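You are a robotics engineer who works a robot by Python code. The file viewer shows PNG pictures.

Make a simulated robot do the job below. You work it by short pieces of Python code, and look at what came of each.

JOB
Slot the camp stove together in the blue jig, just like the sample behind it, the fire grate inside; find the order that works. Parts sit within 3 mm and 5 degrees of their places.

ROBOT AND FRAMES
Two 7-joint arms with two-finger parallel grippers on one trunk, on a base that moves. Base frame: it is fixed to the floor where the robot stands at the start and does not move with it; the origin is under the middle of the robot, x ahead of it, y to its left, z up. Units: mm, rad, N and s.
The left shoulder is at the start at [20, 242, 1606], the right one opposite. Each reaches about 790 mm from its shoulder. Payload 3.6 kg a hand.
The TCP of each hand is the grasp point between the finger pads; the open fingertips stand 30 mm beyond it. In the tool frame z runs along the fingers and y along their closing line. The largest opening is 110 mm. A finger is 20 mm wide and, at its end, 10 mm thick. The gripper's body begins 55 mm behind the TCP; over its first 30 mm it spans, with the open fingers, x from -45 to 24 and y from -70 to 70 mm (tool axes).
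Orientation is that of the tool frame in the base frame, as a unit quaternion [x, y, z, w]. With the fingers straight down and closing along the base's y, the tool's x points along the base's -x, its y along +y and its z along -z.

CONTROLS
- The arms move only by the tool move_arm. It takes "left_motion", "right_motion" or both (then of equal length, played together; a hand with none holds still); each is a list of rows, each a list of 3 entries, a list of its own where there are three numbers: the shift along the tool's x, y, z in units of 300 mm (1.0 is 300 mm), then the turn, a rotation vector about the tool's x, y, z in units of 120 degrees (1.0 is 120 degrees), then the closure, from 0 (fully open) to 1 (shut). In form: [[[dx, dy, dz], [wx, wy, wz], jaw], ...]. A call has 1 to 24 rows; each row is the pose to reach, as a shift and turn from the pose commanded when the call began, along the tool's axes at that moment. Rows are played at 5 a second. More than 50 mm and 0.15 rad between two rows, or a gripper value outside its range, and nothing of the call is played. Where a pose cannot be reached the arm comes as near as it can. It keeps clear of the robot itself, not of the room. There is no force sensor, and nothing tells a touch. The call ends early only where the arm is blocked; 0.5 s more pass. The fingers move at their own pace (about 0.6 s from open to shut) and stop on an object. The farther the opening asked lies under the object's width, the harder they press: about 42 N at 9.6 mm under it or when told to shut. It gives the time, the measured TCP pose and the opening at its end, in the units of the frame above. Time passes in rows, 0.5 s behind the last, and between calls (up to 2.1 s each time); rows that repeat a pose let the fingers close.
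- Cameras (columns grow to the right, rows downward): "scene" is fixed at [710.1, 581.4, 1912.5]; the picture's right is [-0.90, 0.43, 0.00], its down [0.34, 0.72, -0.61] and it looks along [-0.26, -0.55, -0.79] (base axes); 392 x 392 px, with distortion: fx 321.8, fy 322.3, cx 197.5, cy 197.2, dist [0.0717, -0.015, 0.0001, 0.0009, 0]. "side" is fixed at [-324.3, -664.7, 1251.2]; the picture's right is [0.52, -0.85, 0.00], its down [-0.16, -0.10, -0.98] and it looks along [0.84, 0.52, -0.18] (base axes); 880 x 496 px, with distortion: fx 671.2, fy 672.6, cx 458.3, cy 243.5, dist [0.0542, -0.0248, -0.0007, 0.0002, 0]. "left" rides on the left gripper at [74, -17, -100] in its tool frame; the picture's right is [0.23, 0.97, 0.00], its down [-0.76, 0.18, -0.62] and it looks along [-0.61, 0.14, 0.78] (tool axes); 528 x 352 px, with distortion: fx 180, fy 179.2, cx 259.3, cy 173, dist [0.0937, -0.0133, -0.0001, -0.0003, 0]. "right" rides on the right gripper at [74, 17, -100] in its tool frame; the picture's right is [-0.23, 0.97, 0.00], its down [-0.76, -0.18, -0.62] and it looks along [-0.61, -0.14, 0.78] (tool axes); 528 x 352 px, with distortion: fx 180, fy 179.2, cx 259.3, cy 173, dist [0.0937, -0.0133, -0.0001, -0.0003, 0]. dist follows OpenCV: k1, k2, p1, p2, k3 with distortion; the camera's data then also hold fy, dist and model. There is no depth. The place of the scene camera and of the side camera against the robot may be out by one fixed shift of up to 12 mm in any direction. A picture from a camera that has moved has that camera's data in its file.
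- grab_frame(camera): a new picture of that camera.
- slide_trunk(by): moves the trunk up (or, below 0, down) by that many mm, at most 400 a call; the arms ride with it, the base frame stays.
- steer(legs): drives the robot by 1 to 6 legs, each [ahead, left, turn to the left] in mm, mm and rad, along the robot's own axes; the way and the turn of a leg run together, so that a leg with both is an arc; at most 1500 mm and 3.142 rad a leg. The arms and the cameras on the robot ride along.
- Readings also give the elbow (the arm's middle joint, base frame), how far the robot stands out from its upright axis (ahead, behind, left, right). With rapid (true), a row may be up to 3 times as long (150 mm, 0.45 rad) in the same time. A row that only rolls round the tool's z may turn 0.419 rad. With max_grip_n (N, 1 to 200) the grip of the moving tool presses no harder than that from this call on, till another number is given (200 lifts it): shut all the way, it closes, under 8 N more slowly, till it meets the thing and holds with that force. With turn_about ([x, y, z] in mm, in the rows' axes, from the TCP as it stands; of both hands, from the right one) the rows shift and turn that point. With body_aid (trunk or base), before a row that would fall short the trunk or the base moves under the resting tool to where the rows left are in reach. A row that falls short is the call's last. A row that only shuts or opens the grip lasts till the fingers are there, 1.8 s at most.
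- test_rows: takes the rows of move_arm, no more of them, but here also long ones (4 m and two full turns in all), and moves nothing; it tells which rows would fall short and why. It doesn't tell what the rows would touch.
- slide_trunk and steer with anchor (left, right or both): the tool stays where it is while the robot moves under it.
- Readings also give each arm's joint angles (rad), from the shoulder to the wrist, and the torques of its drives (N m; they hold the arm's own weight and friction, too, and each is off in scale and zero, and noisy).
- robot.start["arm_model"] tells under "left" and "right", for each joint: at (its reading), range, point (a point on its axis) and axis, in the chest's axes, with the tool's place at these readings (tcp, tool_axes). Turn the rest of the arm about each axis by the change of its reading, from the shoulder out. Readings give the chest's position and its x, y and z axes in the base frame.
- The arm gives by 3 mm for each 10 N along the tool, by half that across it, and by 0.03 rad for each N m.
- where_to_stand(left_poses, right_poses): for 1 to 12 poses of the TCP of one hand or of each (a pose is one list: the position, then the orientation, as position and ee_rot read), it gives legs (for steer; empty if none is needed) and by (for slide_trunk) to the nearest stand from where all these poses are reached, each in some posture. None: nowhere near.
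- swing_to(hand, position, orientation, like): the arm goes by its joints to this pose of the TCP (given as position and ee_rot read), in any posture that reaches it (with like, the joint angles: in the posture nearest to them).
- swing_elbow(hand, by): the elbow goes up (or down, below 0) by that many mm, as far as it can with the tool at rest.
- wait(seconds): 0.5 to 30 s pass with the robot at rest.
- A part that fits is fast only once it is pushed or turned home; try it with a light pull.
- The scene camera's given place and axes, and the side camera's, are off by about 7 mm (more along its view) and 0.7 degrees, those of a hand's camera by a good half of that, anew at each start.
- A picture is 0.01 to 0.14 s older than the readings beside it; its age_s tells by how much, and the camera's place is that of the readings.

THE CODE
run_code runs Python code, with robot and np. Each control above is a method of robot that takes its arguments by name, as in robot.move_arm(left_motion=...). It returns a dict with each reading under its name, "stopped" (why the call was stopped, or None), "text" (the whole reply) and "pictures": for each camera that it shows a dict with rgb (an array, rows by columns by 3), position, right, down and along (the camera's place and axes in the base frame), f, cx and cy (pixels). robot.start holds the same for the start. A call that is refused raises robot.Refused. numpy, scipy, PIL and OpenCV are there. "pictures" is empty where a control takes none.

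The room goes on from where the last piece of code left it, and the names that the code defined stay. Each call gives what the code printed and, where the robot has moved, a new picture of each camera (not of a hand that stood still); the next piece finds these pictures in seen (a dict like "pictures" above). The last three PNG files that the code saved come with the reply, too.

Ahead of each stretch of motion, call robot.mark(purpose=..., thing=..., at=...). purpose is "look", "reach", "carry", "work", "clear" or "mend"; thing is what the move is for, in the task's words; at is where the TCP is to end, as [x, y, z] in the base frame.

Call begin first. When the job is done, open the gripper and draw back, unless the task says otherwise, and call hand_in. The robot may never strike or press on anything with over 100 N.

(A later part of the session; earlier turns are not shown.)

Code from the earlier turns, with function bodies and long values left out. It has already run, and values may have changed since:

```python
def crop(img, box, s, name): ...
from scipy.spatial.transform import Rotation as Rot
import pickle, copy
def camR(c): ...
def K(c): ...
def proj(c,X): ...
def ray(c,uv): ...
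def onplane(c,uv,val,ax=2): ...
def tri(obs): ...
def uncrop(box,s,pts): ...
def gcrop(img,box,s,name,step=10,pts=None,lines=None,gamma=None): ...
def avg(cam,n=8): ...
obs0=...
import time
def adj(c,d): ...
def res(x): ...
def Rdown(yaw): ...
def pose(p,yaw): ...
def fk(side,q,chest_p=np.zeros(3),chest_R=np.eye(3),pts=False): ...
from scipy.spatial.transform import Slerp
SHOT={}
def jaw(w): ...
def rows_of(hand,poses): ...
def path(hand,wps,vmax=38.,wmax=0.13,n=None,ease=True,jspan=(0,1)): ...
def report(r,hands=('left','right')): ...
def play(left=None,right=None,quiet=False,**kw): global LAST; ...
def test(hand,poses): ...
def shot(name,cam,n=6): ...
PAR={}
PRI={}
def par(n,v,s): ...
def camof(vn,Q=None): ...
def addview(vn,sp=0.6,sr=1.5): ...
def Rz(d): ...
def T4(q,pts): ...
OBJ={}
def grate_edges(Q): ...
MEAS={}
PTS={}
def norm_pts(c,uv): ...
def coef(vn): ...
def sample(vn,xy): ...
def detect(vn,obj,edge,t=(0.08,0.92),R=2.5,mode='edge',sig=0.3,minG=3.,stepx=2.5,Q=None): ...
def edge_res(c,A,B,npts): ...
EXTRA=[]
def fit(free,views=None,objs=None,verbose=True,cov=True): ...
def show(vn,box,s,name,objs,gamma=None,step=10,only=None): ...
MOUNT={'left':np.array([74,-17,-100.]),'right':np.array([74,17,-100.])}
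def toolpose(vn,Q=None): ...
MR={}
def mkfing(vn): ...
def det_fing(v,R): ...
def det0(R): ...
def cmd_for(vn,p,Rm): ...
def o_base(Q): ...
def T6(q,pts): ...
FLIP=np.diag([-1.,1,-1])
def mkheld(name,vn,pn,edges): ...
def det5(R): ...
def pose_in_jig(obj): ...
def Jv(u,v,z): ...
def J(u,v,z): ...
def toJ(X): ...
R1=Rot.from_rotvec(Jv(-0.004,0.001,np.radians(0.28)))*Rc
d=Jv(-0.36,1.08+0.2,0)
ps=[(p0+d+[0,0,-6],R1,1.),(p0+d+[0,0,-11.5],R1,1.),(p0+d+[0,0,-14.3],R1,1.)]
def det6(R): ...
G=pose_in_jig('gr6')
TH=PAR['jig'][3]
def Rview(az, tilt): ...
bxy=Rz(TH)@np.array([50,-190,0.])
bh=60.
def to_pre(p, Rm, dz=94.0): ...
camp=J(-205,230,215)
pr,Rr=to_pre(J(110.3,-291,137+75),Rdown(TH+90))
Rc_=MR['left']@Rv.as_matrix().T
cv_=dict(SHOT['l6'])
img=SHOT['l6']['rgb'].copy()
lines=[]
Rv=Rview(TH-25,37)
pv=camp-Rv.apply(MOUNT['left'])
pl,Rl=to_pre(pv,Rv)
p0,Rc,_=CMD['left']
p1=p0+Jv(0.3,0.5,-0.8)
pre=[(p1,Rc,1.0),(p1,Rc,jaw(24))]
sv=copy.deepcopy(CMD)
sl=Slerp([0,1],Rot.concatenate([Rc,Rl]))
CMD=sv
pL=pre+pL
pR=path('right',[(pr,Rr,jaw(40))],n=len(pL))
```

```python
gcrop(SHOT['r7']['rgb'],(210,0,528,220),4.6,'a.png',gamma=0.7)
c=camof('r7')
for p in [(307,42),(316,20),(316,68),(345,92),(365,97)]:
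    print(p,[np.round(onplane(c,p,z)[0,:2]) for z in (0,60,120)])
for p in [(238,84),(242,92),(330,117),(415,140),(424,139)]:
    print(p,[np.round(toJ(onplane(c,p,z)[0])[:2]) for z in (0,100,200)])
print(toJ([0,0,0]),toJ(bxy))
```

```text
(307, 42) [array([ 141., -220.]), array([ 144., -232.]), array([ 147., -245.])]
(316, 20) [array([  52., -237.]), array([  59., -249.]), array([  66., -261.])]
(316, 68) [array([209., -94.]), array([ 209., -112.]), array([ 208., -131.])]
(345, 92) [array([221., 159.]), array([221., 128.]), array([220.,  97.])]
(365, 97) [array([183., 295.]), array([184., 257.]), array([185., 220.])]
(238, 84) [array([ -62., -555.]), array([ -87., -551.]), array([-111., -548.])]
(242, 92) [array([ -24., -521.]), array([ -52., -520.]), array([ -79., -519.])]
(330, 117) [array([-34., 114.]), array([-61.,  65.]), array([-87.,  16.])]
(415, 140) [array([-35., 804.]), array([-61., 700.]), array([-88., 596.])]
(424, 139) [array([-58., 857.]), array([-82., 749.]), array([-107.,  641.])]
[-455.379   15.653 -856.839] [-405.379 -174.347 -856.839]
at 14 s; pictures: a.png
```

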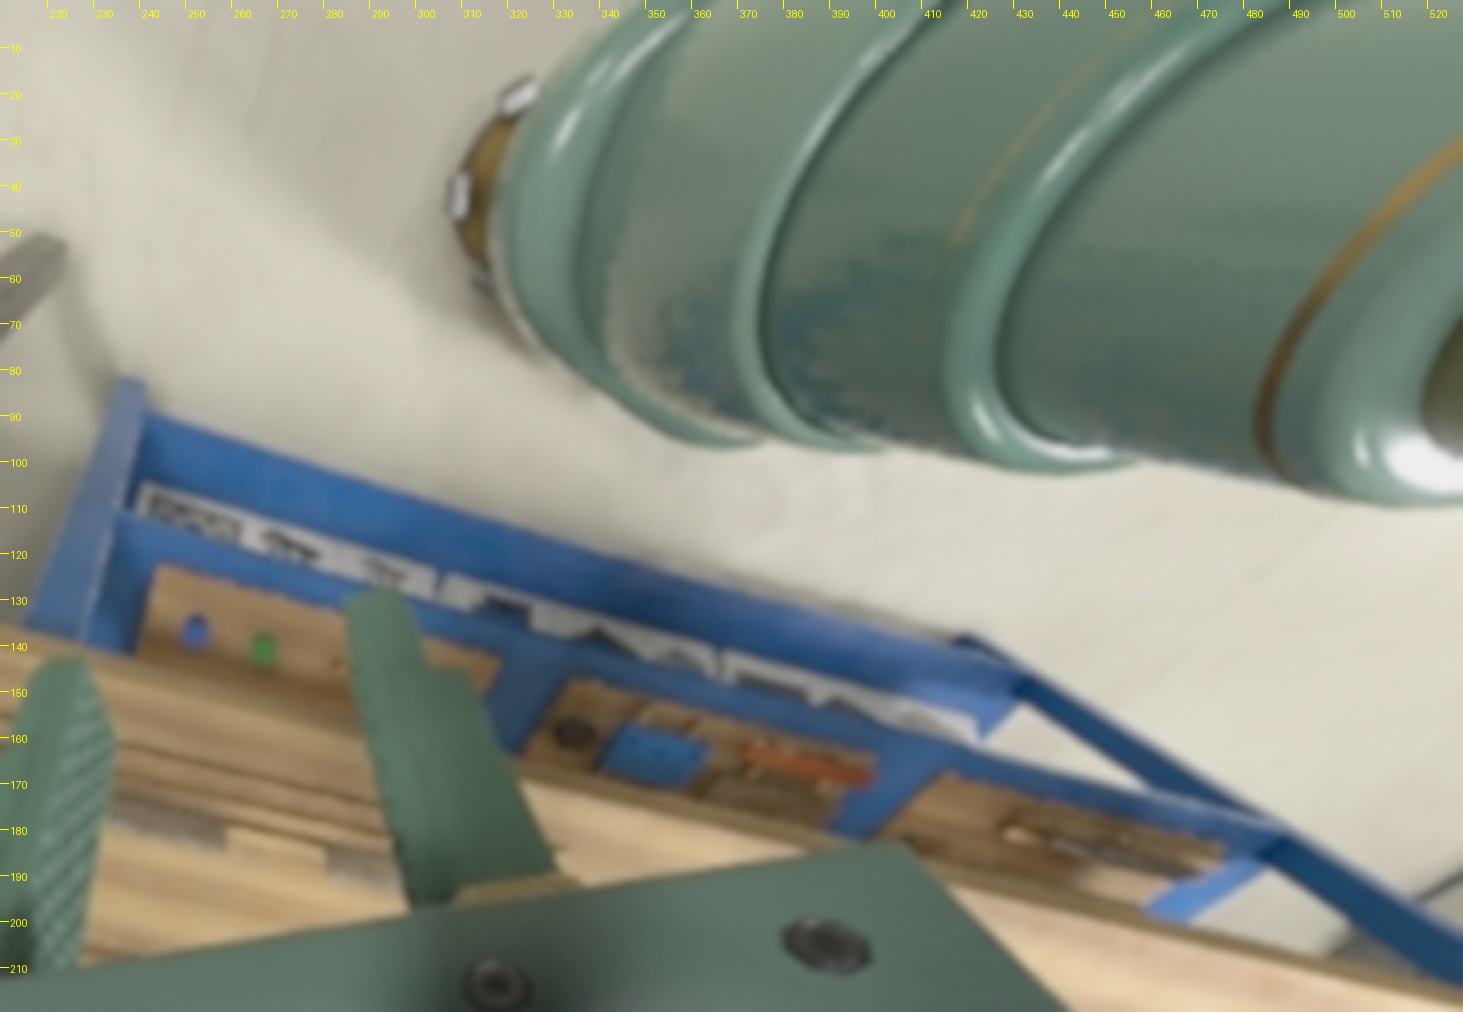

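```python
t_=np.radians(bh); x_,y_=bxy[0]-1,bxy[1]
leg=[float((t_/2)/np.tan(t_/2)*x_+t_/2*y_),float((t_/2)/np.tan(t_/2)*y_-t_/2*x_),float(t_)]; print(leg)
robot.mark(purpose='reach',thing='first side wall',at=[float(a) for a in J(110.3,-291,137)])
r=robot.steer(legs=[leg]); LAST=r; print(r['text'])
bx,by,bhh=r['robot x, y, heading']; Rb=Rot.from_rotvec([0,0,bhh])
for h in CMD:
    CMD[h][0]=Rb.apply(CMD[h][0]-[1,0,0])+[bx,by,0]; CMD[h][1]=Rb*CMD[h][1]
report(r)
shot('l8','left'); addview('l8',1.0); shot('r8','right'); addview('r8',1.0); shot('sd8','side'); shot('sc8','scene')
```

```text
[-7.595061182197611, -205.1093391242184, 1.0471975511965976]
t: 17.0
left_position: [317.2, 257.2, 1129.6]
left_ee_rot: [0.1, 0.943, -0.033, 0.314]
left_width: 23.4
left_joint angles: [0.485, -0.126, -0.215, 1.587, 1.218, -2.063, -0.148]
left_joint torques: [9.74, -3.43, -0.22, 3.59, 0.34, 0.57, -0.05]
left_elbow: [19.7, 90.9, 1168.6]
right_position: [621.2, -168.8, 1161.1]
right_ee_rot: [0.781, -0.624, 0.001, 0.0]
right_width: 39.8
right_joint angles: [-0.023, 1.913, -0.508, 2.161, 1.871, -1.096, 0.047]
right_joint torques: [5.57, 17.09, 3.8, -0.08, 0.32, -0.12, 0.15]
right_elbow: [586.9, -402.6, 1522.2]
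trunk travel left (down, up): [-546.0, 217.0]
robot x, y, heading: [91.7, -175.0, 1.043]
stands out: [535.0, 292.0, 302.0, 612.0]
chest position: [94.6, -168.9, 1432.9]
chest axes: [[0.5067, 0.862, -0.016], [-0.8621, 0.5068, -0.0001], [0.008, 0.0139, 0.9999]]
left pos [ 317.2  257.2 1129.6] J [-87.228 192.381 272.761] read-cmd [ 2.159  0.714 -0.91 ] drot mrad [ 1.166  2.785 -4.343] w 23.4
   q [0.485, -0.126, -0.215, 1.587, 1.218, -2.063, -0.148] tau [9.74, -3.43, -0.22, 3.59, 0.34, 0.57, -0.05] elbow [19.7, 90.9, 1168.6]
right pos [ 621.2 -168.8 1161.1] J [ 109.825 -292.45   304.261] read-cmd [ 0.805  2.448 -1.739] drot mrad [-1.243 -1.567 -7.   ] w 39.8
   q [-0.023, 1.913, -0.508, 2.161, 1.871, -1.096, 0.047] tau [5.57, 17.09, 3.8, -0.08, 0.32, -0.12, 0.15] elbow [586.9, -402.6, 1522.2]
t 17.0 stopped None chest [94.6, -168.9, 1432.9] base [91.7, -175.0, 1.043]
at 17 s; pictures: scene, right, left, side
```

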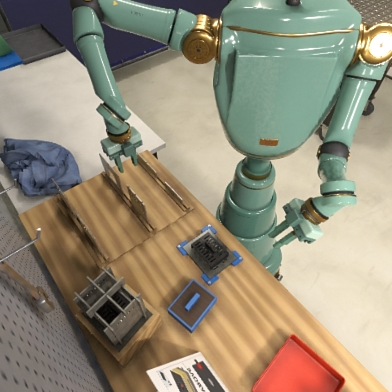

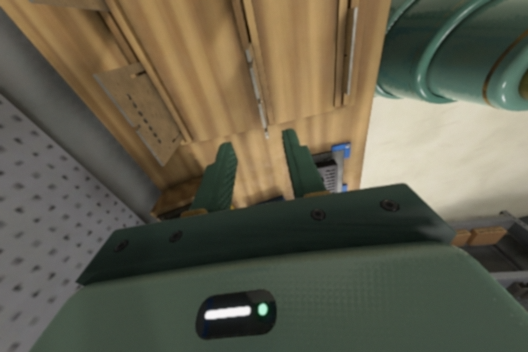

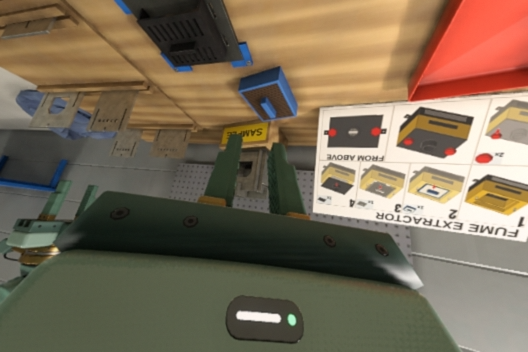

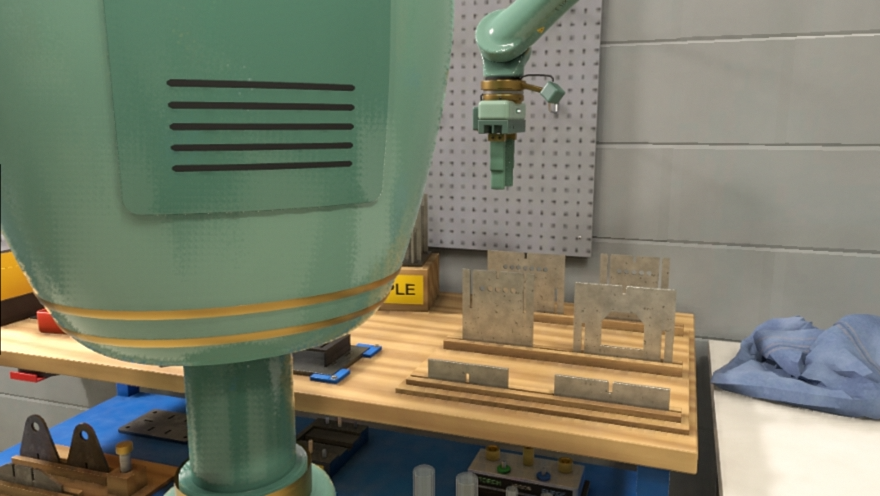

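```python
r=robot.slide_trunk(by=-94); LAST=r
for h in CMD: CMD[h][0]=CMD[h][0]+np.array([0,0,-94.])
report(r); print(r['chest axes'])
shot('l9','left'); addview('l9',1.0); shot('r9','right'); addview('r9',1.0); shot('sd9','side'); shot('sc9','scene')
gcrop(SHOT['r9']['rgb'],(0,0,420,230),3.5,'a.png',gamma=0.7,step=20)
show('l9',(0,0,300,200),4.8,'b.png',['base'],gamma=0.7,step=20)
```

```text
left pos [ 318.1  258.6 1037.7] J [-86.029 193.535 180.861] read-cmd [3.059 2.114 1.19 ] drot mrad [ 1.601  0.832 -6.163] w 23.4
   q [0.696, 0.291, -0.721, 1.637, 1.428, -1.618, 0.023] tau [9.51, -0.96, 2.93, 2.88, 0.27, 0.65, -0.09] elbow [-58.0, 191.4, 1107.8]
right pos [ 620.1 -170.7 1068.5] J [ 108.315 -294.044  211.661] read-cmd [-0.295  0.548 -0.339] drot mrad [-0.919 -4.378 -7.   ] w 39.8
   q [-0.042, 2.005, -0.534, 2.194, 1.861, -0.962, 0.007] tau [4.64, 15.58, 3.55, -1.0, 0.31, -0.19, 0.21] elbow [583.9, -379.9, 1454.3]
t 18.7 stopped None chest [100.2, -159.5, 1338.3] base [91.5, -174.9, 1.042]
[[0.5071, 0.8607, -0.0455], [-0.8616, 0.5077, 0.0001], [0.0232, 0.0392, 0.999]]
at 19 s; pictures: scene, right, left, side, a.png, b.png
```

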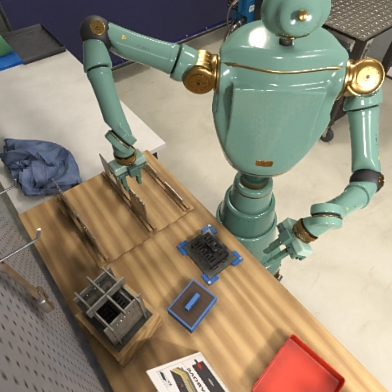

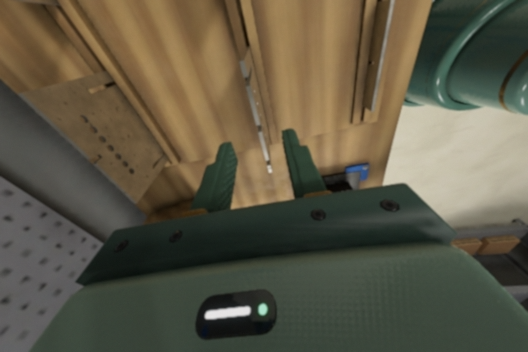

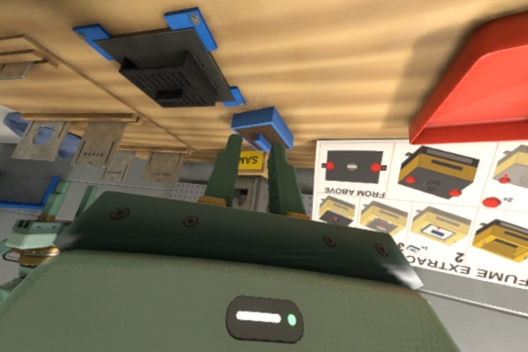

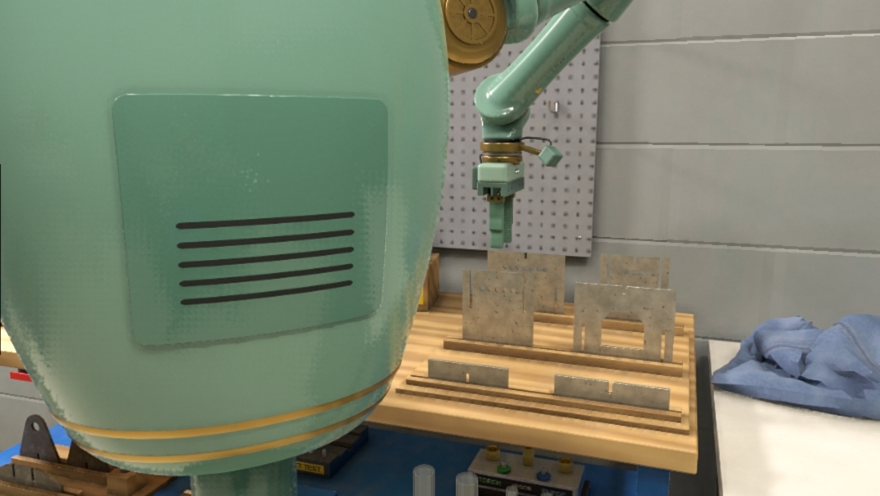

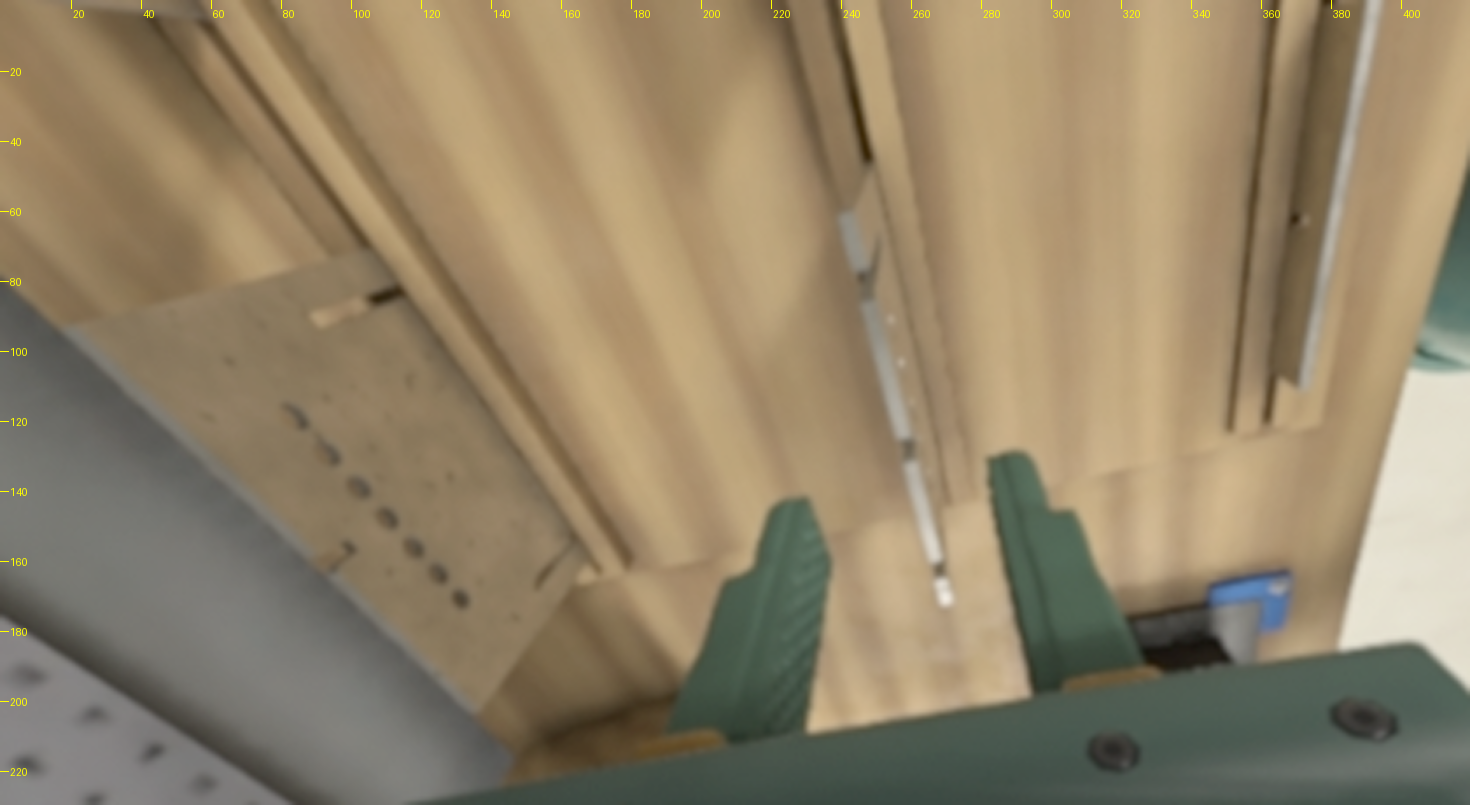

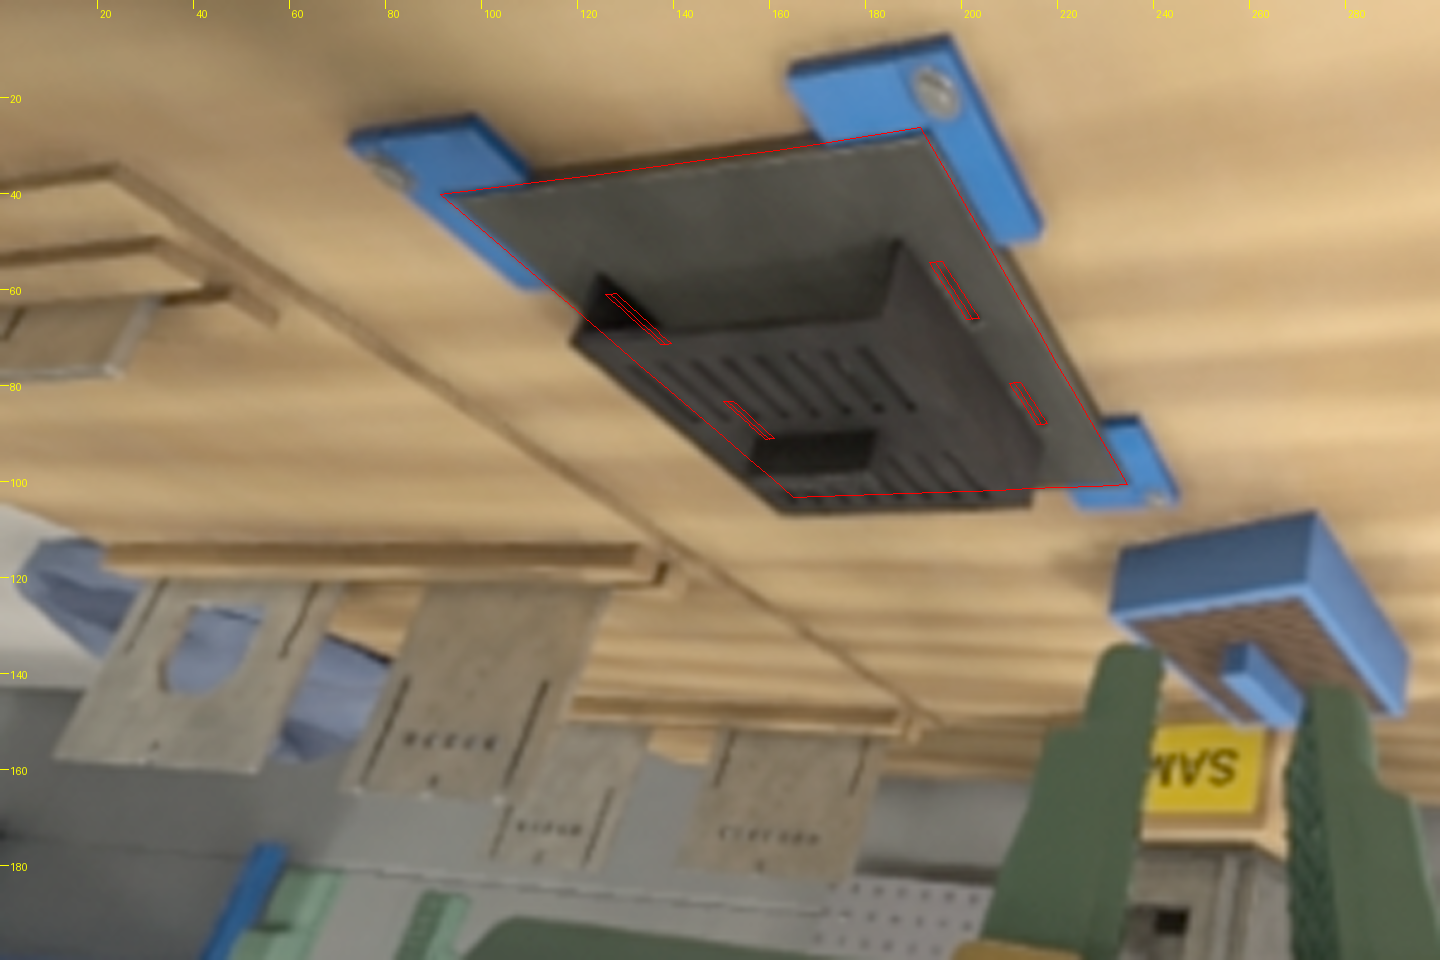

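```python
par('thick',[1.6],[0.5])
par('d_side',[60,130,45,2.3,65,12,22,9,7],[1,1.5,1,0.5,3,3,0.3,0.5,1])   # halfL,H,slot x,slot half w,slot depth,notch depth,tab x,tab half,tab depth
par('d_front',[75,130,60,2.3,65,12],[1,1.5,1,0.5,3,3])
par('d_long',[75,30,2.3,15],[1,4,0.5,3]); par('d_short',[60,30,2.3,15],[1,4,0.5,3])
def outline(kind,Q):
    """name -> (A(x,z),B(x,z),outward normal)"""
    S={}
    if kind=='side':
        L,H,sx,sw,sd,nd,tx,th_,td=Q['d_side']
    elif kind=='front':
        L,H,sx,sw,sd,nd=Q['d_front']
    else:
        L,H,sw,nd=Q['d_'+kind]
    S['top']=((-L,0),(L,0),(0,1)); S['bot']=((-L,-H),(L,-H),(0,-1)); S['endN']=((-L,0),(-L,-H),(-1,0)); S['endF']=((L,0),(L,-H),(1,0))
    def slot(n,x,z0,z1):
        S[n+'a']=((x-sw,z0),(x-sw,z1),(1,0)); S[n+'b']=((x+sw,z0),(x+sw,z1),(-1,0)); S[n+'e']=((x-sw,z1),(x+sw,z1),(0,np.sign(z0-z1))); S[n+'c']=((x,z0),(x,z1),None)
    if kind=='side':
        slot('sN',-sx,0,-sd); slot('sF',sx,0,-sd); slot('n',0,0,-nd)
        for n,x in (('tN',-tx),('tF',tx)):
            S[n+'a']=((x-th_,-H),(x-th_,-H-td),(-1,0)); S[n+'b']=((x+th_,-H),(x+th_,-H-td),(1,0)); S[n+'e']=((x-th_,-H-td),(x+th_,-H-td),(0,-1))
    elif kind=='front':
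        slot('sN',-sx,-H,-H+sd); slot('sF',sx,-H,-H+sd); slot('n',0,0,-nd)
    elif kind=='long': slot('n',0,0,-nd)
    else: slot('n',0,-H,-H+nd)
    return S
def plate_edges(kind):
    def f(Q):
        t=Q['thick'][0]; E={}; S=outline(kind,Q)
        for k,(A,B,n) in S.items():
            if n is None: E[k]=[(A[0],0,A[1]),(B[0],0,B[1])]
            else:
                E[k+'+']=[(A[0],t,A[1]),(B[0],t,B[1])]; E[k+'-']=[(A[0],-t,A[1]),(B[0],-t,B[1])]
        E['topc']=[(S['top'][0][0],0,0),(S['top'][1][0],0,0)]
        for k,P_ in (('tN',S['top'][0]),('tF',S['top'][1]),('bN',S['bot'][0])): E['x'+k]=[(P_[0],-t,P_[1]),(P_[0],t,P_[1])]
        if kind in('side','long'):
            for k in (['sNa','sNb','sFa','sFb'] if kind=='side' else [])+['na','nb']: x=S[k][0][0]; E['x'+k]=[(x,-t,0),(x,t,0)]
        return E
    return f
KIND={}; POSE={}
def mkplate(name,kind,posef):
    KIND[name]=kind; POSE[name]=posef; pe=plate_edges(kind)
    def f(Q):
        p,Rm=posef(Q); E=pe(Q); ks=list(E); X=(np.array([E[k] for k in ks],float).reshape(-1,3)@Rm.T+p).reshape(-1,2,3); return dict(zip(ks,X))
    OBJ[name]=f
def jigpose(pn,yaw):
    def f(Q):
        Rj=Rz(Q['jig'][3]); q=Q[pn]; return Q['jig'][:3]+Rj@q[:3], Rj@Rot.from_rotvec(q[3:]/1000).as_matrix()@Rz(yaw)
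    return f
def heldpose(vn,pn):
    def f(Q):
        p,Rt=toolpose(vn,Q); q=Q[pn]; return p+Rt@q[:3], Rt@Rot.from_rotvec(q[3:]/1000).as_matrix()@FLIP
    return f
def sil(vn,obj,seg,inner=False):
    p,Rm=POSE[obj](PAR); C=(camof(vn)['position']-p)@Rm; A,B,n=outline(KIND[obj],PAR)[seg]
    vis=(C[0]-A[0])*n[0]+(C[2]-A[1])*n[1]>0; near='+' if C[1]>0 else '-'; far='-' if near=='+' else '+'
    if inner: return seg+near
    return seg+(far if vis else near)
def dsil(vn,obj,seg,**kw): return detect(vn,obj,sil(vn,obj,seg),**kw)
RACK={'A':('side',110,-291,137),'B':('side',310,-491,137),'F':('front',110,-491,129.5),'K':('front',310,-290,129.5),'S':('short',-49.5,-291,38),'L':('long',-49.5,-491,38)}
for n,(k,u,v,z) in RACK.items():
    par('p'+n,[u,v,z,0,0,0],[4,4,3,3,15,5]); mkplate(n,k,jigpose('p'+n,90))
for v in ['l7','l8','l9','r7','r8','r9']: mkfing(v)
for v in ['l8','l9','r8','r9']: PRI['v_'+v]=(np.zeros(6),np.array([1.5,1.5,1.5,3,3,3]))
show('sd0',(410,240,690,420),5.3,'a.png',list(RACK))
show('r9',(0,0,420,230),3.5,'b.png',list(RACK)+['base'],gamma=0.7,step=20)
show('r8',(60,0,400,210),4.3,'c.png',list(RACK)+['base'],gamma=0.7,step=20)
```

```text
at 19 s; pictures: a.png, b.png, c.png
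```

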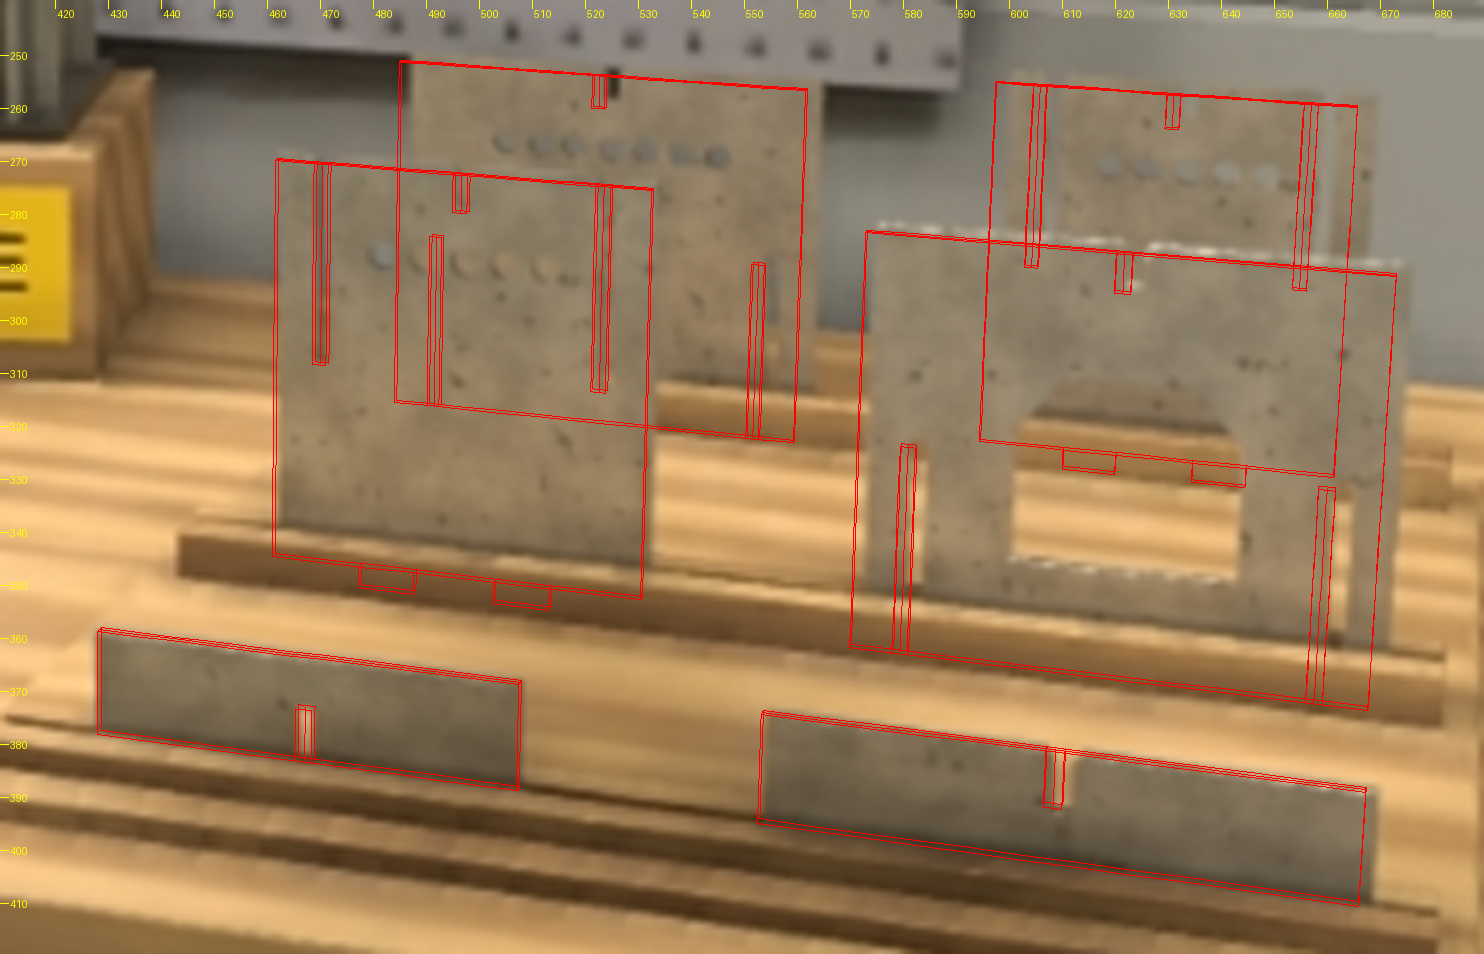

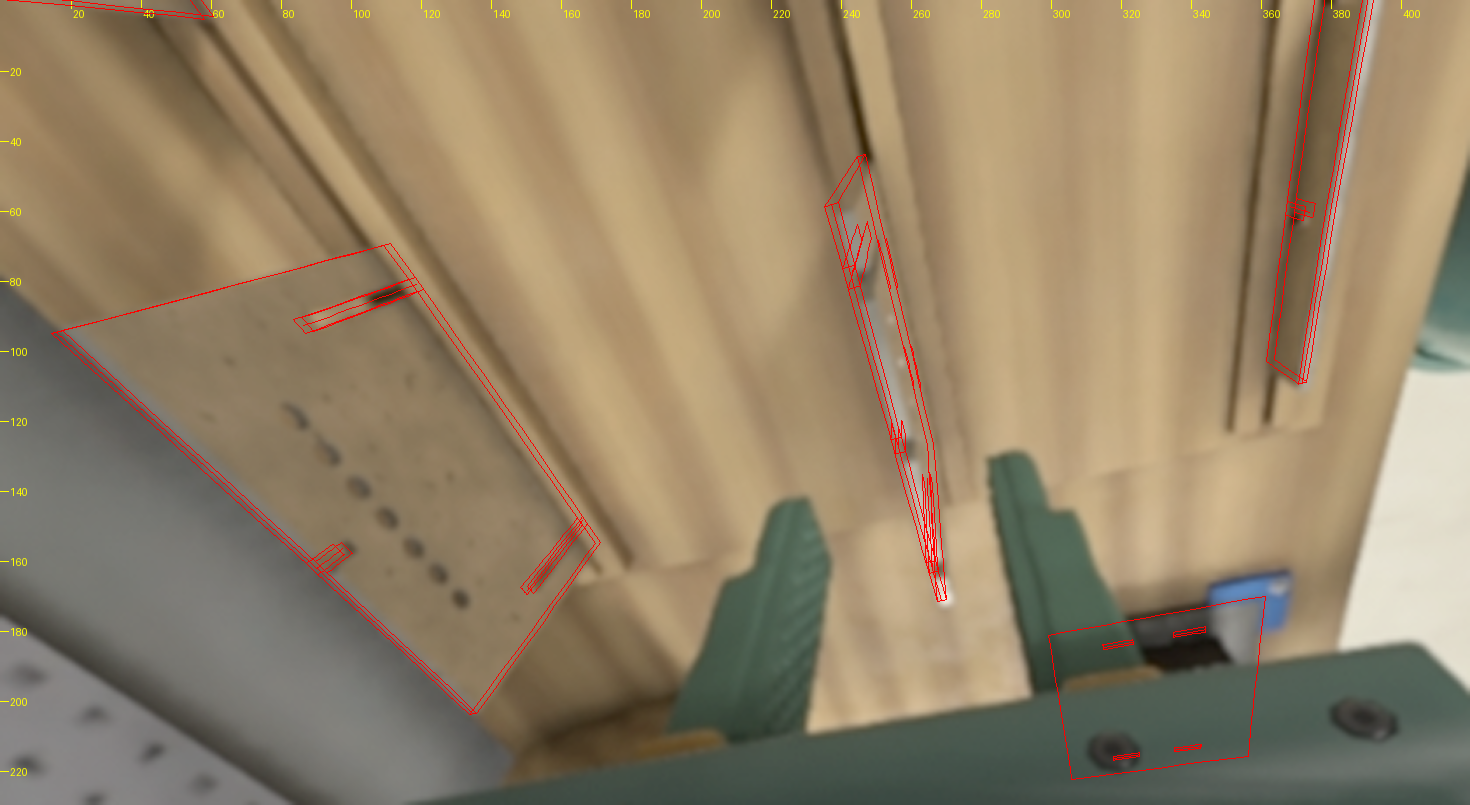

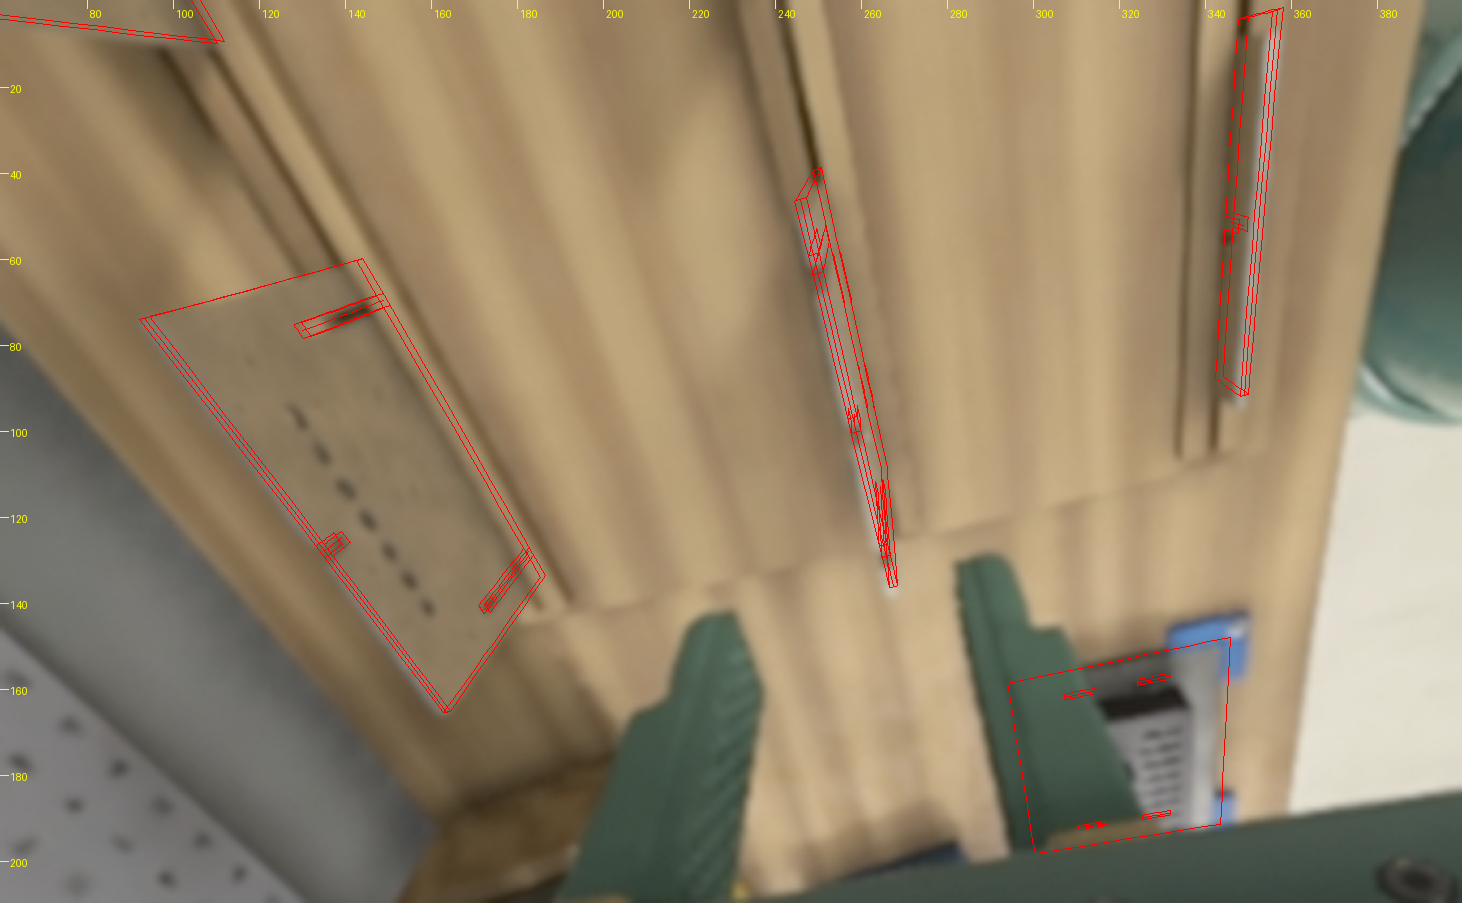

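```python
def corner(o,i): return lambda Q:(lambda p,Rm:p+Rm@np.array([(1 if i else -1)*Q['d_'+KIND[o]][0],0,0]))(*POSE[o](Q))
vm={'side':'sd0','scene':'sc0','right':'r0','left':'l0'}
for n,o in obs0.items():
    if n[0] in RACK and n[1] in '+-':
        for k,uv in o.items(): PTS[(vm[k],n[0],n[1])]=(corner(n[0],n[1]=='+'),np.array(uv),0.6)
PTS[('sd0','K','-')]=(corner('K',0),np.array((565,255.)),0.6); PTS[('sd0','B','+')]=(corner('B',1),np.array((600.3,253.)),0.6); PTS.pop(('sc0','L','+'))
man={'r9':{'A-':(241.5,60.5),'A+':(269.5,172.5),'K-':(18,93.5),'K+':(136,203),'S+':(372.3,111)},
'r8':{'A+':(267.5,138),'K-':(93,74),'K+':(162,166.5),'S+':(348,94),'S-':(353.8,5)},
'l7':{'S+':(212,49.3),'S-':(211.5,94.5),'L+':(211.3,109.5),'L-':(210.7,133),'K+':(391.5,145),'K-':(337.5,164.5),'F-':(251,167.5),'B+':(322.8,173),'B-':(303,179)},
'l9':{'F-':(10.5,157.3),'F+':(53,160.5),'A-':(70,164),'S+':(23,77.3),'K+':(176.5,183),'K-':(140.5,179)}}
for v,o in man.items():
    for n,uv in o.items(): PTS[(v,n[0],n[1])]=(corner(n[0],n[1]=='+'),np.array(uv,float),0.8)
for k in [k for k in PTS if k[0]=='sd0' and k[1]=='base']: PTS[k]=(PTS[k][0],PTS[k][1],0.5)
par('rackz',[0.],[2.])
EXTRA[:]=[EXTRA[0],lambda Q:np.array([Q['pA'][2]-Q['pB'][2],Q['pF'][2]-Q['pK'][2],Q['pS'][2]-Q['pL'][2]])/0.1]
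RP=['p'+n for n in RACK]
t0=time.time()
s=fit(RP+['m_side','m_scene','m_right','v_r0','v_r8','v_r9','v_l7','v_l9'],views=['sd0','sc0','r0','l0','r8','r9','l7','l9'],verbose=False); print(time.time()-t0)
def det_rack(R):
    v='sd0'
    for o in RACK:
        dsil(v,o,'endN',t=(0.1,0.75) if o not in 'B' else (0.05,0.35),R=R); dsil(v,o,'endF',t=(0.1,0.75) if o not in 'BK' else (0.03,0.27),R=R)
    dsil(v,'B','top',t=[(0.2,0.45),(0.55,0.8)],R=R); dsil(v,'A','top',t=[(0.68,0.83)],R=R); dsil(v,'F','top',t=[(0.8,0.97)],R=R,sig=0.5)
    for o in 'SL': dsil(v,o,'top',t=[(0.05,0.42),(0.58,0.95)],R=R)
    for e in 'ab':
        for s_ in ('sN','sF'): dsil(v,'F',s_+e,t=(0.45,0.85),R=1.2,sig=0.5); dsil(v,'B',s_+e,t=(0.1,0.75),R=1.2,sig=0.5)
        dsil(v,'L','n'+e,t=(0.3,0.8),R=1.2,sig=0.5); dsil(v,'K','n'+e,t=(0.3,0.7),R=1.2,sig=0.5);dsil(v,'S','n'+e,t=(0.3,0.8),R=1.2,sig=0.5)
    dsil(v,'K','ne',t=(0.4,0.6),R=2); dsil(v,'B','ne',t=(0.4,0.6),R=2); dsil(v,'L','ne',t=(0.4,0.6),R=2); dsil(v,'S','ne',t=(0.4,0.6),R=2); dsil(v,'F','sNe',t=(0.4,0.6),R=2); dsil(v,'F','sFe',t=(0.4,0.6),R=2);dsil(v,'A','sFe',t=(0.4,0.6),R=2)
    for v in ('r8','r9'):
        det_fing(v,R); MEAS.pop((v,'fing_'+v,'ptip'),None)
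        detect(v,'A','topc',t=[(0.17,0.45),(0.55,0.83)],R=R,mode='bright'); detect(v,'S','topc',R=R,mode='bright',sig=0.5)
        dsil(v,'K','endN',t=(0.05,0.7),R=R); dsil(v,'K','endF',t=(0.05,0.6),R=R); dsil(v,'K','top',t=[(0.1,0.4),(0.6,0.9)],R=R,sig=0.5)
        detect(v,'base','R',t=(0.25,0.36),R=R,sig=0.7)
    v='l7'
    for o in 'SL': detect(v,o,'topc',R=R,mode='bright',sig=0.5)
    for e in ('endN','endF','top'): dsil(v,'K',e,t=(0.05,0.7),R=R)
    det_fing('l7',R)
    v='l9'
    detect(v,'base','R',t=(0.2,0.3),R=R); detect(v,'base','N',t=(0.1,0.9),R=R,mode='bright',sig=0.5); detect(v,'base','L',t=(0.1,0.9),R=R,mode='bright',sig=0.5); detect(v,'base','F',t=(0.87,0.97),R=R)
    for e in ('sNL','sFL'): detect(v,'base',e,t=(0.25,0.75),R=R,mode='dark',minG=2)
    dsil(v,'F','endN',t=(0.1,0.6),R=R); dsil(v,'F','top',R=R); dsil(v,'A','endF',t=(0.35,0.8),R=R); dsil(v,'A','endN',t=(0.1,0.8),R=R)
for o in 'S': PAR['d_short'][1]=38; PRI['d_short'][0][1]=38; PAR['d_short'][3]=23; PRI['d_short'][0][3]=23
PAR['d_long'][1]=38; PRI['d_long'][0][1]=38
det_rack(2.0)
ALL=RP+['m_left','m_right','m_side','m_scene','jig','based','slotd','d_side','d_front','d_long','d_short','fing','grate','grated','gr_h']+['v_'+v for v in ['l0','l2','l3','l4','l5','l6','l7','l9','r0','r8','r9']]
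t0=time.time(); fit(ALL,verbose=False); print(time.time()-t0); det_rack(1.3); fit(ALL)
show('sd0',(410,240,690,420),5.3,'a.png',list(RACK),only=True)
show('r9',(0,0,420,230),3.5,'b.png',list(RACK)+['base'],gamma=0.7,step=20)
show('l9',(0,0,300,200),4.8,'c.png',list(RACK)+['base'],gamma=0.7,step=20)
```

```text
7.768002033233643
34.41179800033569
pA [ 110.38 -289.65  137.42    0.85    2.68   -1.18] +- [0.59 0.49 0.42 2.45 6.13 2.89]
pB [ 308.78 -491.05  137.4     0.61    0.05   -0.57] +- [ 1.46  0.91  0.43  2.75 14.91  4.88]
pF [ 109.81 -489.85  128.8    -5.56    2.19    3.04] +- [1.   0.74 0.49 2.01 9.57 4.17]
pK [ 310.56 -290.74  128.81    1.14   -2.4     0.01] +- [0.85 0.67 0.49 2.2  7.35 2.98]
pS [ -49.21 -289.07   37.21   -0.55    1.59   -1.84] +- [ 0.55  0.46  0.41  2.56 14.23  3.56]
pL [ -49.75 -489.23   37.22    0.66    1.59   -1.59] +- [ 0.89  0.69  0.42  2.49 14.89  4.36]
m_left [ 3.7  -1.58 -2.66 -4.91 -5.13 -1.73] +- [0.25 0.36 0.48 1.78 1.58 1.06]
m_right [ 1.04  1.31 -0.28  3.49  3.1   8.21] +- [0.27 0.42 0.5  2.23 1.78 1.41]
m_side [ 7.23  9.98  4.07 -2.28 -0.33 -2.56] +- [1.81 1.92 1.6  1.61 1.55 0.79]
m_scene [-6.97  4.55  5.89  0.77 -4.98 -1.24] +- [4.95 4.88 2.19 4.01 4.02 2.29]
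jig [446.23  90.24 857.24  13.34] +- [0.45 0.43 0.7  0.1 ]
based [64.99 79.26 22.08 59.78 10.5 ] +- [0.16 0.18 0.08 0.13 2.  ]
slotd [9.49 2.24] +- [0.06 0.06]
d_side [ 60.06 130.    45.1    2.48  66.81  12.25  22.     9.     7.  ] +- [0.15 1.5  0.24 0.21 0.45 0.47 0.3  0.5  1.  ]
d_front [ 75.06 129.56  59.98   2.34  66.76  11.13] +- [0.16 1.34 0.22 0.17 1.39 0.6 ]
d_long [75.13 38.    2.32 15.46] +- [0.18 4.   0.24 0.37]
d_short [60.13 37.75  2.27 23.14] +- [0.17 2.41 0.25 2.4 ]
fing [ 9.56 30.09  0.48] +- [0.1  0.38 0.09]
grate [447.27 378.32 878.09   8.  ] +- [0.55 0.54 0.73 0.16]
grated [55.67 40.83 27.62 25.    2.51 16.23] +- [0.11 0.1  0.27 3.   0.99 0.51]
gr_h [-1.88 -0.09 32.28  4.25  1.65  1.67] +- [0.25 0.11 0.56 4.12 2.55 2.2 ]
v_l0 [ 0.18 -0.08 -0.32 -0.33 -0.23 -0.03] +- [0.58 0.61 0.52 1.31 1.17 0.99]
v_l2 [-0.28  0.07  0.33  0.53 -1.23  0.72] +- [0.64 0.64 0.64 1.36 1.29 1.09]
v_l3 [ 0.95 -0.61 -0.81  0.09  0.48 -0.1 ] +- [0.56 0.53 0.54 1.4  1.4  1.1 ]
v_l4 [ 0.02 -0.56 -0.92  0.23  0.02 -0.02] +- [0.82 0.61 0.58 1.47 1.49 1.5 ]
v_l5 [-0.04  0.37 -0.58  0.12  0.04 -0.12] +- [0.49 0.47 0.44 1.37 1.33 1.38]
v_l6 [ 0.49 -0.63  0.97  0.19 -0.18  0.28] +- [0.49 0.46 0.44 1.38 1.33 1.38]
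v_l7 [ 0.87  0.48 -0.09 -0.77  0.89 -0.47] +- [0.73 0.74 0.72 1.32 1.25 1.33]
v_l9 [-0.43 -1.09  2.27  0.48 -2.26 -2.18] +- [0.69 0.9  0.93 2.14 1.61 1.49]
v_r0 [ 0.1  -0.38 -0.37  0.1   0.58 -0.89] +- [0.89 0.88 0.91 1.37 1.32 1.33]
v_r8 [ 0.38 -0.65 -0.53  1.29 -0.19  2.86] +- [0.86 0.9  0.85 2.34 2.03 1.97]
v_r9 [-1.39  0.23 -0.79 -0.25 -1.15  0.13] +- [0.76 0.78 0.72 2.28 1.95 1.85]
l0 fing_l0.mtip:0.13/0.03(6) fing_l0.mfar:0.13/0.09(16) fing_l0.mend:-0.00/0.08(3) fing_l0.ptip:0.19/0.07(5) fing_l0.pfar:0.25/0.09(15) fing_l0.pend:-0.05/0.10(2) base.F:0.15/0.08(12) base.R:0.52/0.17(12) base.L:0.35/0.19(12) base.N:-0.72/0.08(16) base.sNR:-0.24/0.02(3) base.sFR:-0.22/0.01(3) base.sNL:-0.14/0.04(3) base.sFL:-0.17/0.05(3) grate.F:-0.06/0.12(13) grate.L:-0.00/0.10(20) grate.N:-0.05/0.12(16) grate.Nb:0.13/0.13(15) base.sNR:[ 0.  -0.1] base.sFR:[-0.2 -0.1] base.sNL:[-0.2 -0.1] base.sFL:[0.  0.2] A.-:[-0.7  0.8] S.+:[ 0.5 -0.2]
l2 fing_l2.mtip:0.16/0.09(5) fing_l2.mfar:0.17/0.20(15) fing_l2.mend:0.04/0.19(3) fing_l2.ptip:-0.02/0.08(5) fing_l2.pfar:-0.02/0.28(14) fing_l2.pend:-0.03/0.16(2) base.sFL:-0.05/0.05(5) base.F:0.11/0.09(20) grate.F:0.25/0.08(15) grate.L:0.17/0.10(25) grate.R:-0.09/0.24(22) grate.N:-0.35/0.20(19) 
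l3 base.F:0.05/0.10(3) grate.F:-0.02/0.07(22) grate.L:0.05/0.22(35) grate.R:0.03/0.13(32) grate.N:0.17/0.43(32) grate.Nb:-0.02/0.06(29) 
l4 gr4.N:-0.10/0.09(43) gr4.Nb:-0.01/0.05(37) gr4.R:0.06/0.14(43) gr4.L:-0.09/0.16(36) gr4.F:0.04/0.06(6) 
l5 gr5.R:0.12/0.14(43) gr5.L:-0.06/0.09(36) gr5.F:0.08/0.07(6) gr5.Nb:0.07/0.08(14) base.N:0.55/0.48(34) base.F:-0.15/0.14(30) base.L:0.03/0.16(29) base.sNLl:-0.10/0.02(7) base.sNLr:-0.14/0.08(6) base.sNLn:0.02/0.14(2) base.sNLf:-0.03/0.04(2) base.sFLl:0.17/0.05(6) base.sFLr:0.08/0.10(6) base.sFLn:0.04/0.06(2) base.sFLf:-0.05/0.02(2) 
l6 base.N:0.43/0.43(35) base.F:-0.06/0.16(31) base.L:0.02/0.14(31) base.sNLl:-0.09/0.05(7) base.sNLr:-0.01/0.13(7) base.sNLn:-0.18/0.02(2) base.sNLf:0.08/0.04(2) base.sFLl:0.10/0.05(6) base.sFLr:0.14/0.09(6) base.sFLn:0.06/0.01(2) base.sFLf:-0.13/0.01(2) 
l7 S.topc:-0.03/0.11(15) L.topc:-0.07/0.05(5) K.endN+:0.06/0.18(11) K.endF-:-0.55/0.65(16) K.top-:0.20/0.33(14) fing_l7.mtip:-0.37/0.27(5) fing_l7.mfar:-0.82/0.14(13) fing_l7.mend:-0.16/0.10(3) fing_l7.ptip:-0.14/0.19(5) fing_l7.pfar:-0.10/0.22(14) fing_l7.pend:-0.22/0.28(2) S.+:[-0.2  0.7] S.-:[-0.1  0.4] L.+:[-0.2  0.6] L.-:[0.  0.5] K.+:[-0.7  0.3] K.-:[-0.4  0.7] F.-:[0.1 0.4] B.+:[-0.6  0.1] B.-:[-0.1  0.9]
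l9 base.R:0.03/0.14(5) base.N:-0.63/0.15(8) base.L:0.33/0.14(19) base.F:0.33/0.07(4) base.sNL:-0.01/0.04(3) base.sFL:-0.13/0.08(3) F.endN+:0.03/0.28(10) F.top-:0.07/0.17(14) A.endF-:0.03/0.30(9) A.endN+:-0.06/0.14(14) F.-:[0.4 0.4] F.+:[-1.2 -0.4] A.-:[0.2 0.9] S.+:[-0.3 -0.7] K.+:[-0.1  1. ] K.-:[-0.2  1.8]
r0 fing_r0.mtip:-0.08/0.05(5) fing_r0.mfar:-0.08/0.07(16) fing_r0.mend:-0.01/0.22(2) fing_r0.ptip:-0.01/0.30(6) fing_r0.pfar:-0.17/0.06(16) fing_r0.pend:-0.43/0.59(3) A.+:[ 0.6 -0.2] A.-:[ 0.2 -0.1] F.-:[0.2 0.1] K.+:[-0.3  0.5] S.+:[-0.5 -0.7] S.-:[-0.1  0.1] L.+:[-0.7 -0.3] L.-:[0.6 0.6]
r8 fing_r8.mtip:0.09/0.08(5) fing_r8.mfar:0.16/0.10(14) fing_r8.mend:-0.03/0.17(2) fing_r8.pfar:-0.07/0.09(14) fing_r8.pend:0.32/0.13(3) A.topc:0.00/0.11(21) S.topc:-0.16/0.16(30) K.endN-:0.07/0.17(12) K.endF+:-0.06/0.08(10) K.top-:0.07/0.16(29) base.R:-0.07/0.87(3) A.+:[-0.3  0.1] K.-:[-0.7  0.1] K.+:[ 0.7 -0.6] S.+:[ 0.  -0.2] S.-:[1.7 0.5]
r9 fing_r9.mtip:0.12/0.10(5) fing_r9.mfar:0.14/0.11(14) fing_r9.mend:0.01/0.20(2) fing_r9.pfar:-0.06/0.12(14) fing_r9.pend:0.33/0.11(3) A.topc:0.27/0.55(26) S.topc:-0.00/0.24(39) K.endN-:-0.04/0.13(22) K.endF+:-0.00/0.08(15) K.top-:0.08/0.18(39) base.R:0.09/0.12(3) A.-:[-1.3 -0.1] A.+:[0.7 0.1] K.-:[-0.4 -0.2] K.+:[-0.5  0.2] S.+:[-0.1 -0.2]
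sc0 base.sNR:0.22/0.04(2) base.sFR:0.16/0.06(2) base.sNL:0.19/0.08(2) base.sFL:0.01/0.00(2) base.N:0.31/0.46(7) base.R:-0.02/0.06(6) grate.N:-0.10/0.03(9) grate.R:-0.17/0.03(10) grate.L:-0.27/0.04(11) base.sNR:[-0.1 -0.1] base.sFR:[0.1 0. ] base.sNL:[ 0.1 -0.1] base.sFL:[0.  0.1] A.+:[-0.3  0.3] A.-:[-0.4  0.1] F.+:[-0.3 -0.4] F.-:[-0.   0.4] K.+:[-0.4  0.2] B.-:[-0.1 -0.6] S.+:[-0.   0.1] S.-:[-0.1 -0. ] L.-:[-0.4 -0.2]
sd0 base.sNR:-0.14/0.06(2) base.sFR:-0.08/0.01(2) base.sNL:-0.19/0.01(2) base.sFL:-0.16/0.05(2) base.F:-0.07/0.09(14) base.L:-0.05/0.15(9) grate.Nb:0.01/0.09(9) grate.NLv:-0.31/0.07(4) grate.FRv:0.20/0.07(4) grate.L:-0.14/0.42(10) grate.F:-0.23/0.13(11) grate.hL:-0.03/0.09(6) F.endN-:-0.08/0.16(21) L.endN-:0.05/0.11(8) A.endN-:-0.01/0.41(17) A.endF+:-0.10/0.15(20) B.endN-:-0.18/0.20(9) B.endF+:0.12/0.13(6) F.endN+:-0.06/0.16(20) F.endF+:0.18/0.29(21) K.endN-:0.09/0.17(18) K.endF+:-0.09/0.27(7) S.endN-:-0.02/0.12(7) S.endF+:-0.02/0.02(7) L.endN+:-0.01/0.10(8) L.endF+:-0.06/0.45(7) B.top-:-0.03/0.39(15) A.top-:0.26/0.17(5) F.top-:-0.57/0.56(7) S.top-:-0.08/0.57(25) L.top-:-0.02/0.31(35) F.sNa+:0.09/0.12(7) B.sNa+:0.08/0.18(10) F.sFa+:0.02/0.19(7) B.sFa+:-0.04/0.48(7) L.na+:-0.02/0.02(3) K.na+:-0.11/0.01(2) S.na+:0.16/0.37(4) F.sNb-:-0.02/0.06(7) B.sNb-:-0.10/0.26(10) F.sFb-:0.19/0.18(7) B.sFb-:0.14/0.36(9) L.nb-:-0.02/0.08(3) K.nb-:0.02/0.01(2) S.nb-:0.02/0.06(3) K.ne-:0.01/0.00(2) B.ne-:-0.00/0.03(2) L.ne-:-0.00/0.01(2) S.ne+:0.00/0.03(2) F.sNe+:0.33/0.08(2) F.sFe+:-0.32/0.01(2) A.sFe-:-0.02/0.00(2) base.sNR:[ 0.5 -0.2] base.sFR:[ 0.1 -0.2] base.sNL:[0.3 0.1] base.sFL:[ 0.1 -0. ] A.+:[ 0.1 -0.3] A.-:[-0.3 -0.4] F.+:[-0.2  0.6] F.-:[0.  0.3] K.+:[0.4 0.2] B.-:[-0.4  0.1] S.+:[ 0.1 -0.2] S.-:[-0.1  0.3] L.+:[-0.1  0.2] L.-:[0.3 0.5] K.-:[-0.2  0.4] B.+:[0.1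 0.2]
sd5 gr5.FLv:0.14/0.04(4) gr5.NRv:-0.19/0.02(4) gr5.L:0.24/0.14(3) gr5.N:0.01/0.06(7) gr5.Fb:0.03/0.16(10) 
sd6 gr6.FLv:-0.09/0.11(4) gr6.NRv:-0.17/0.07(3) gr6.L:0.13/0.04(3) gr6.N:0.25/0.55(7) gr6.Fb:0.05/0.12(10)
at 19 s; pictures: a.png, b.png, c.png
```

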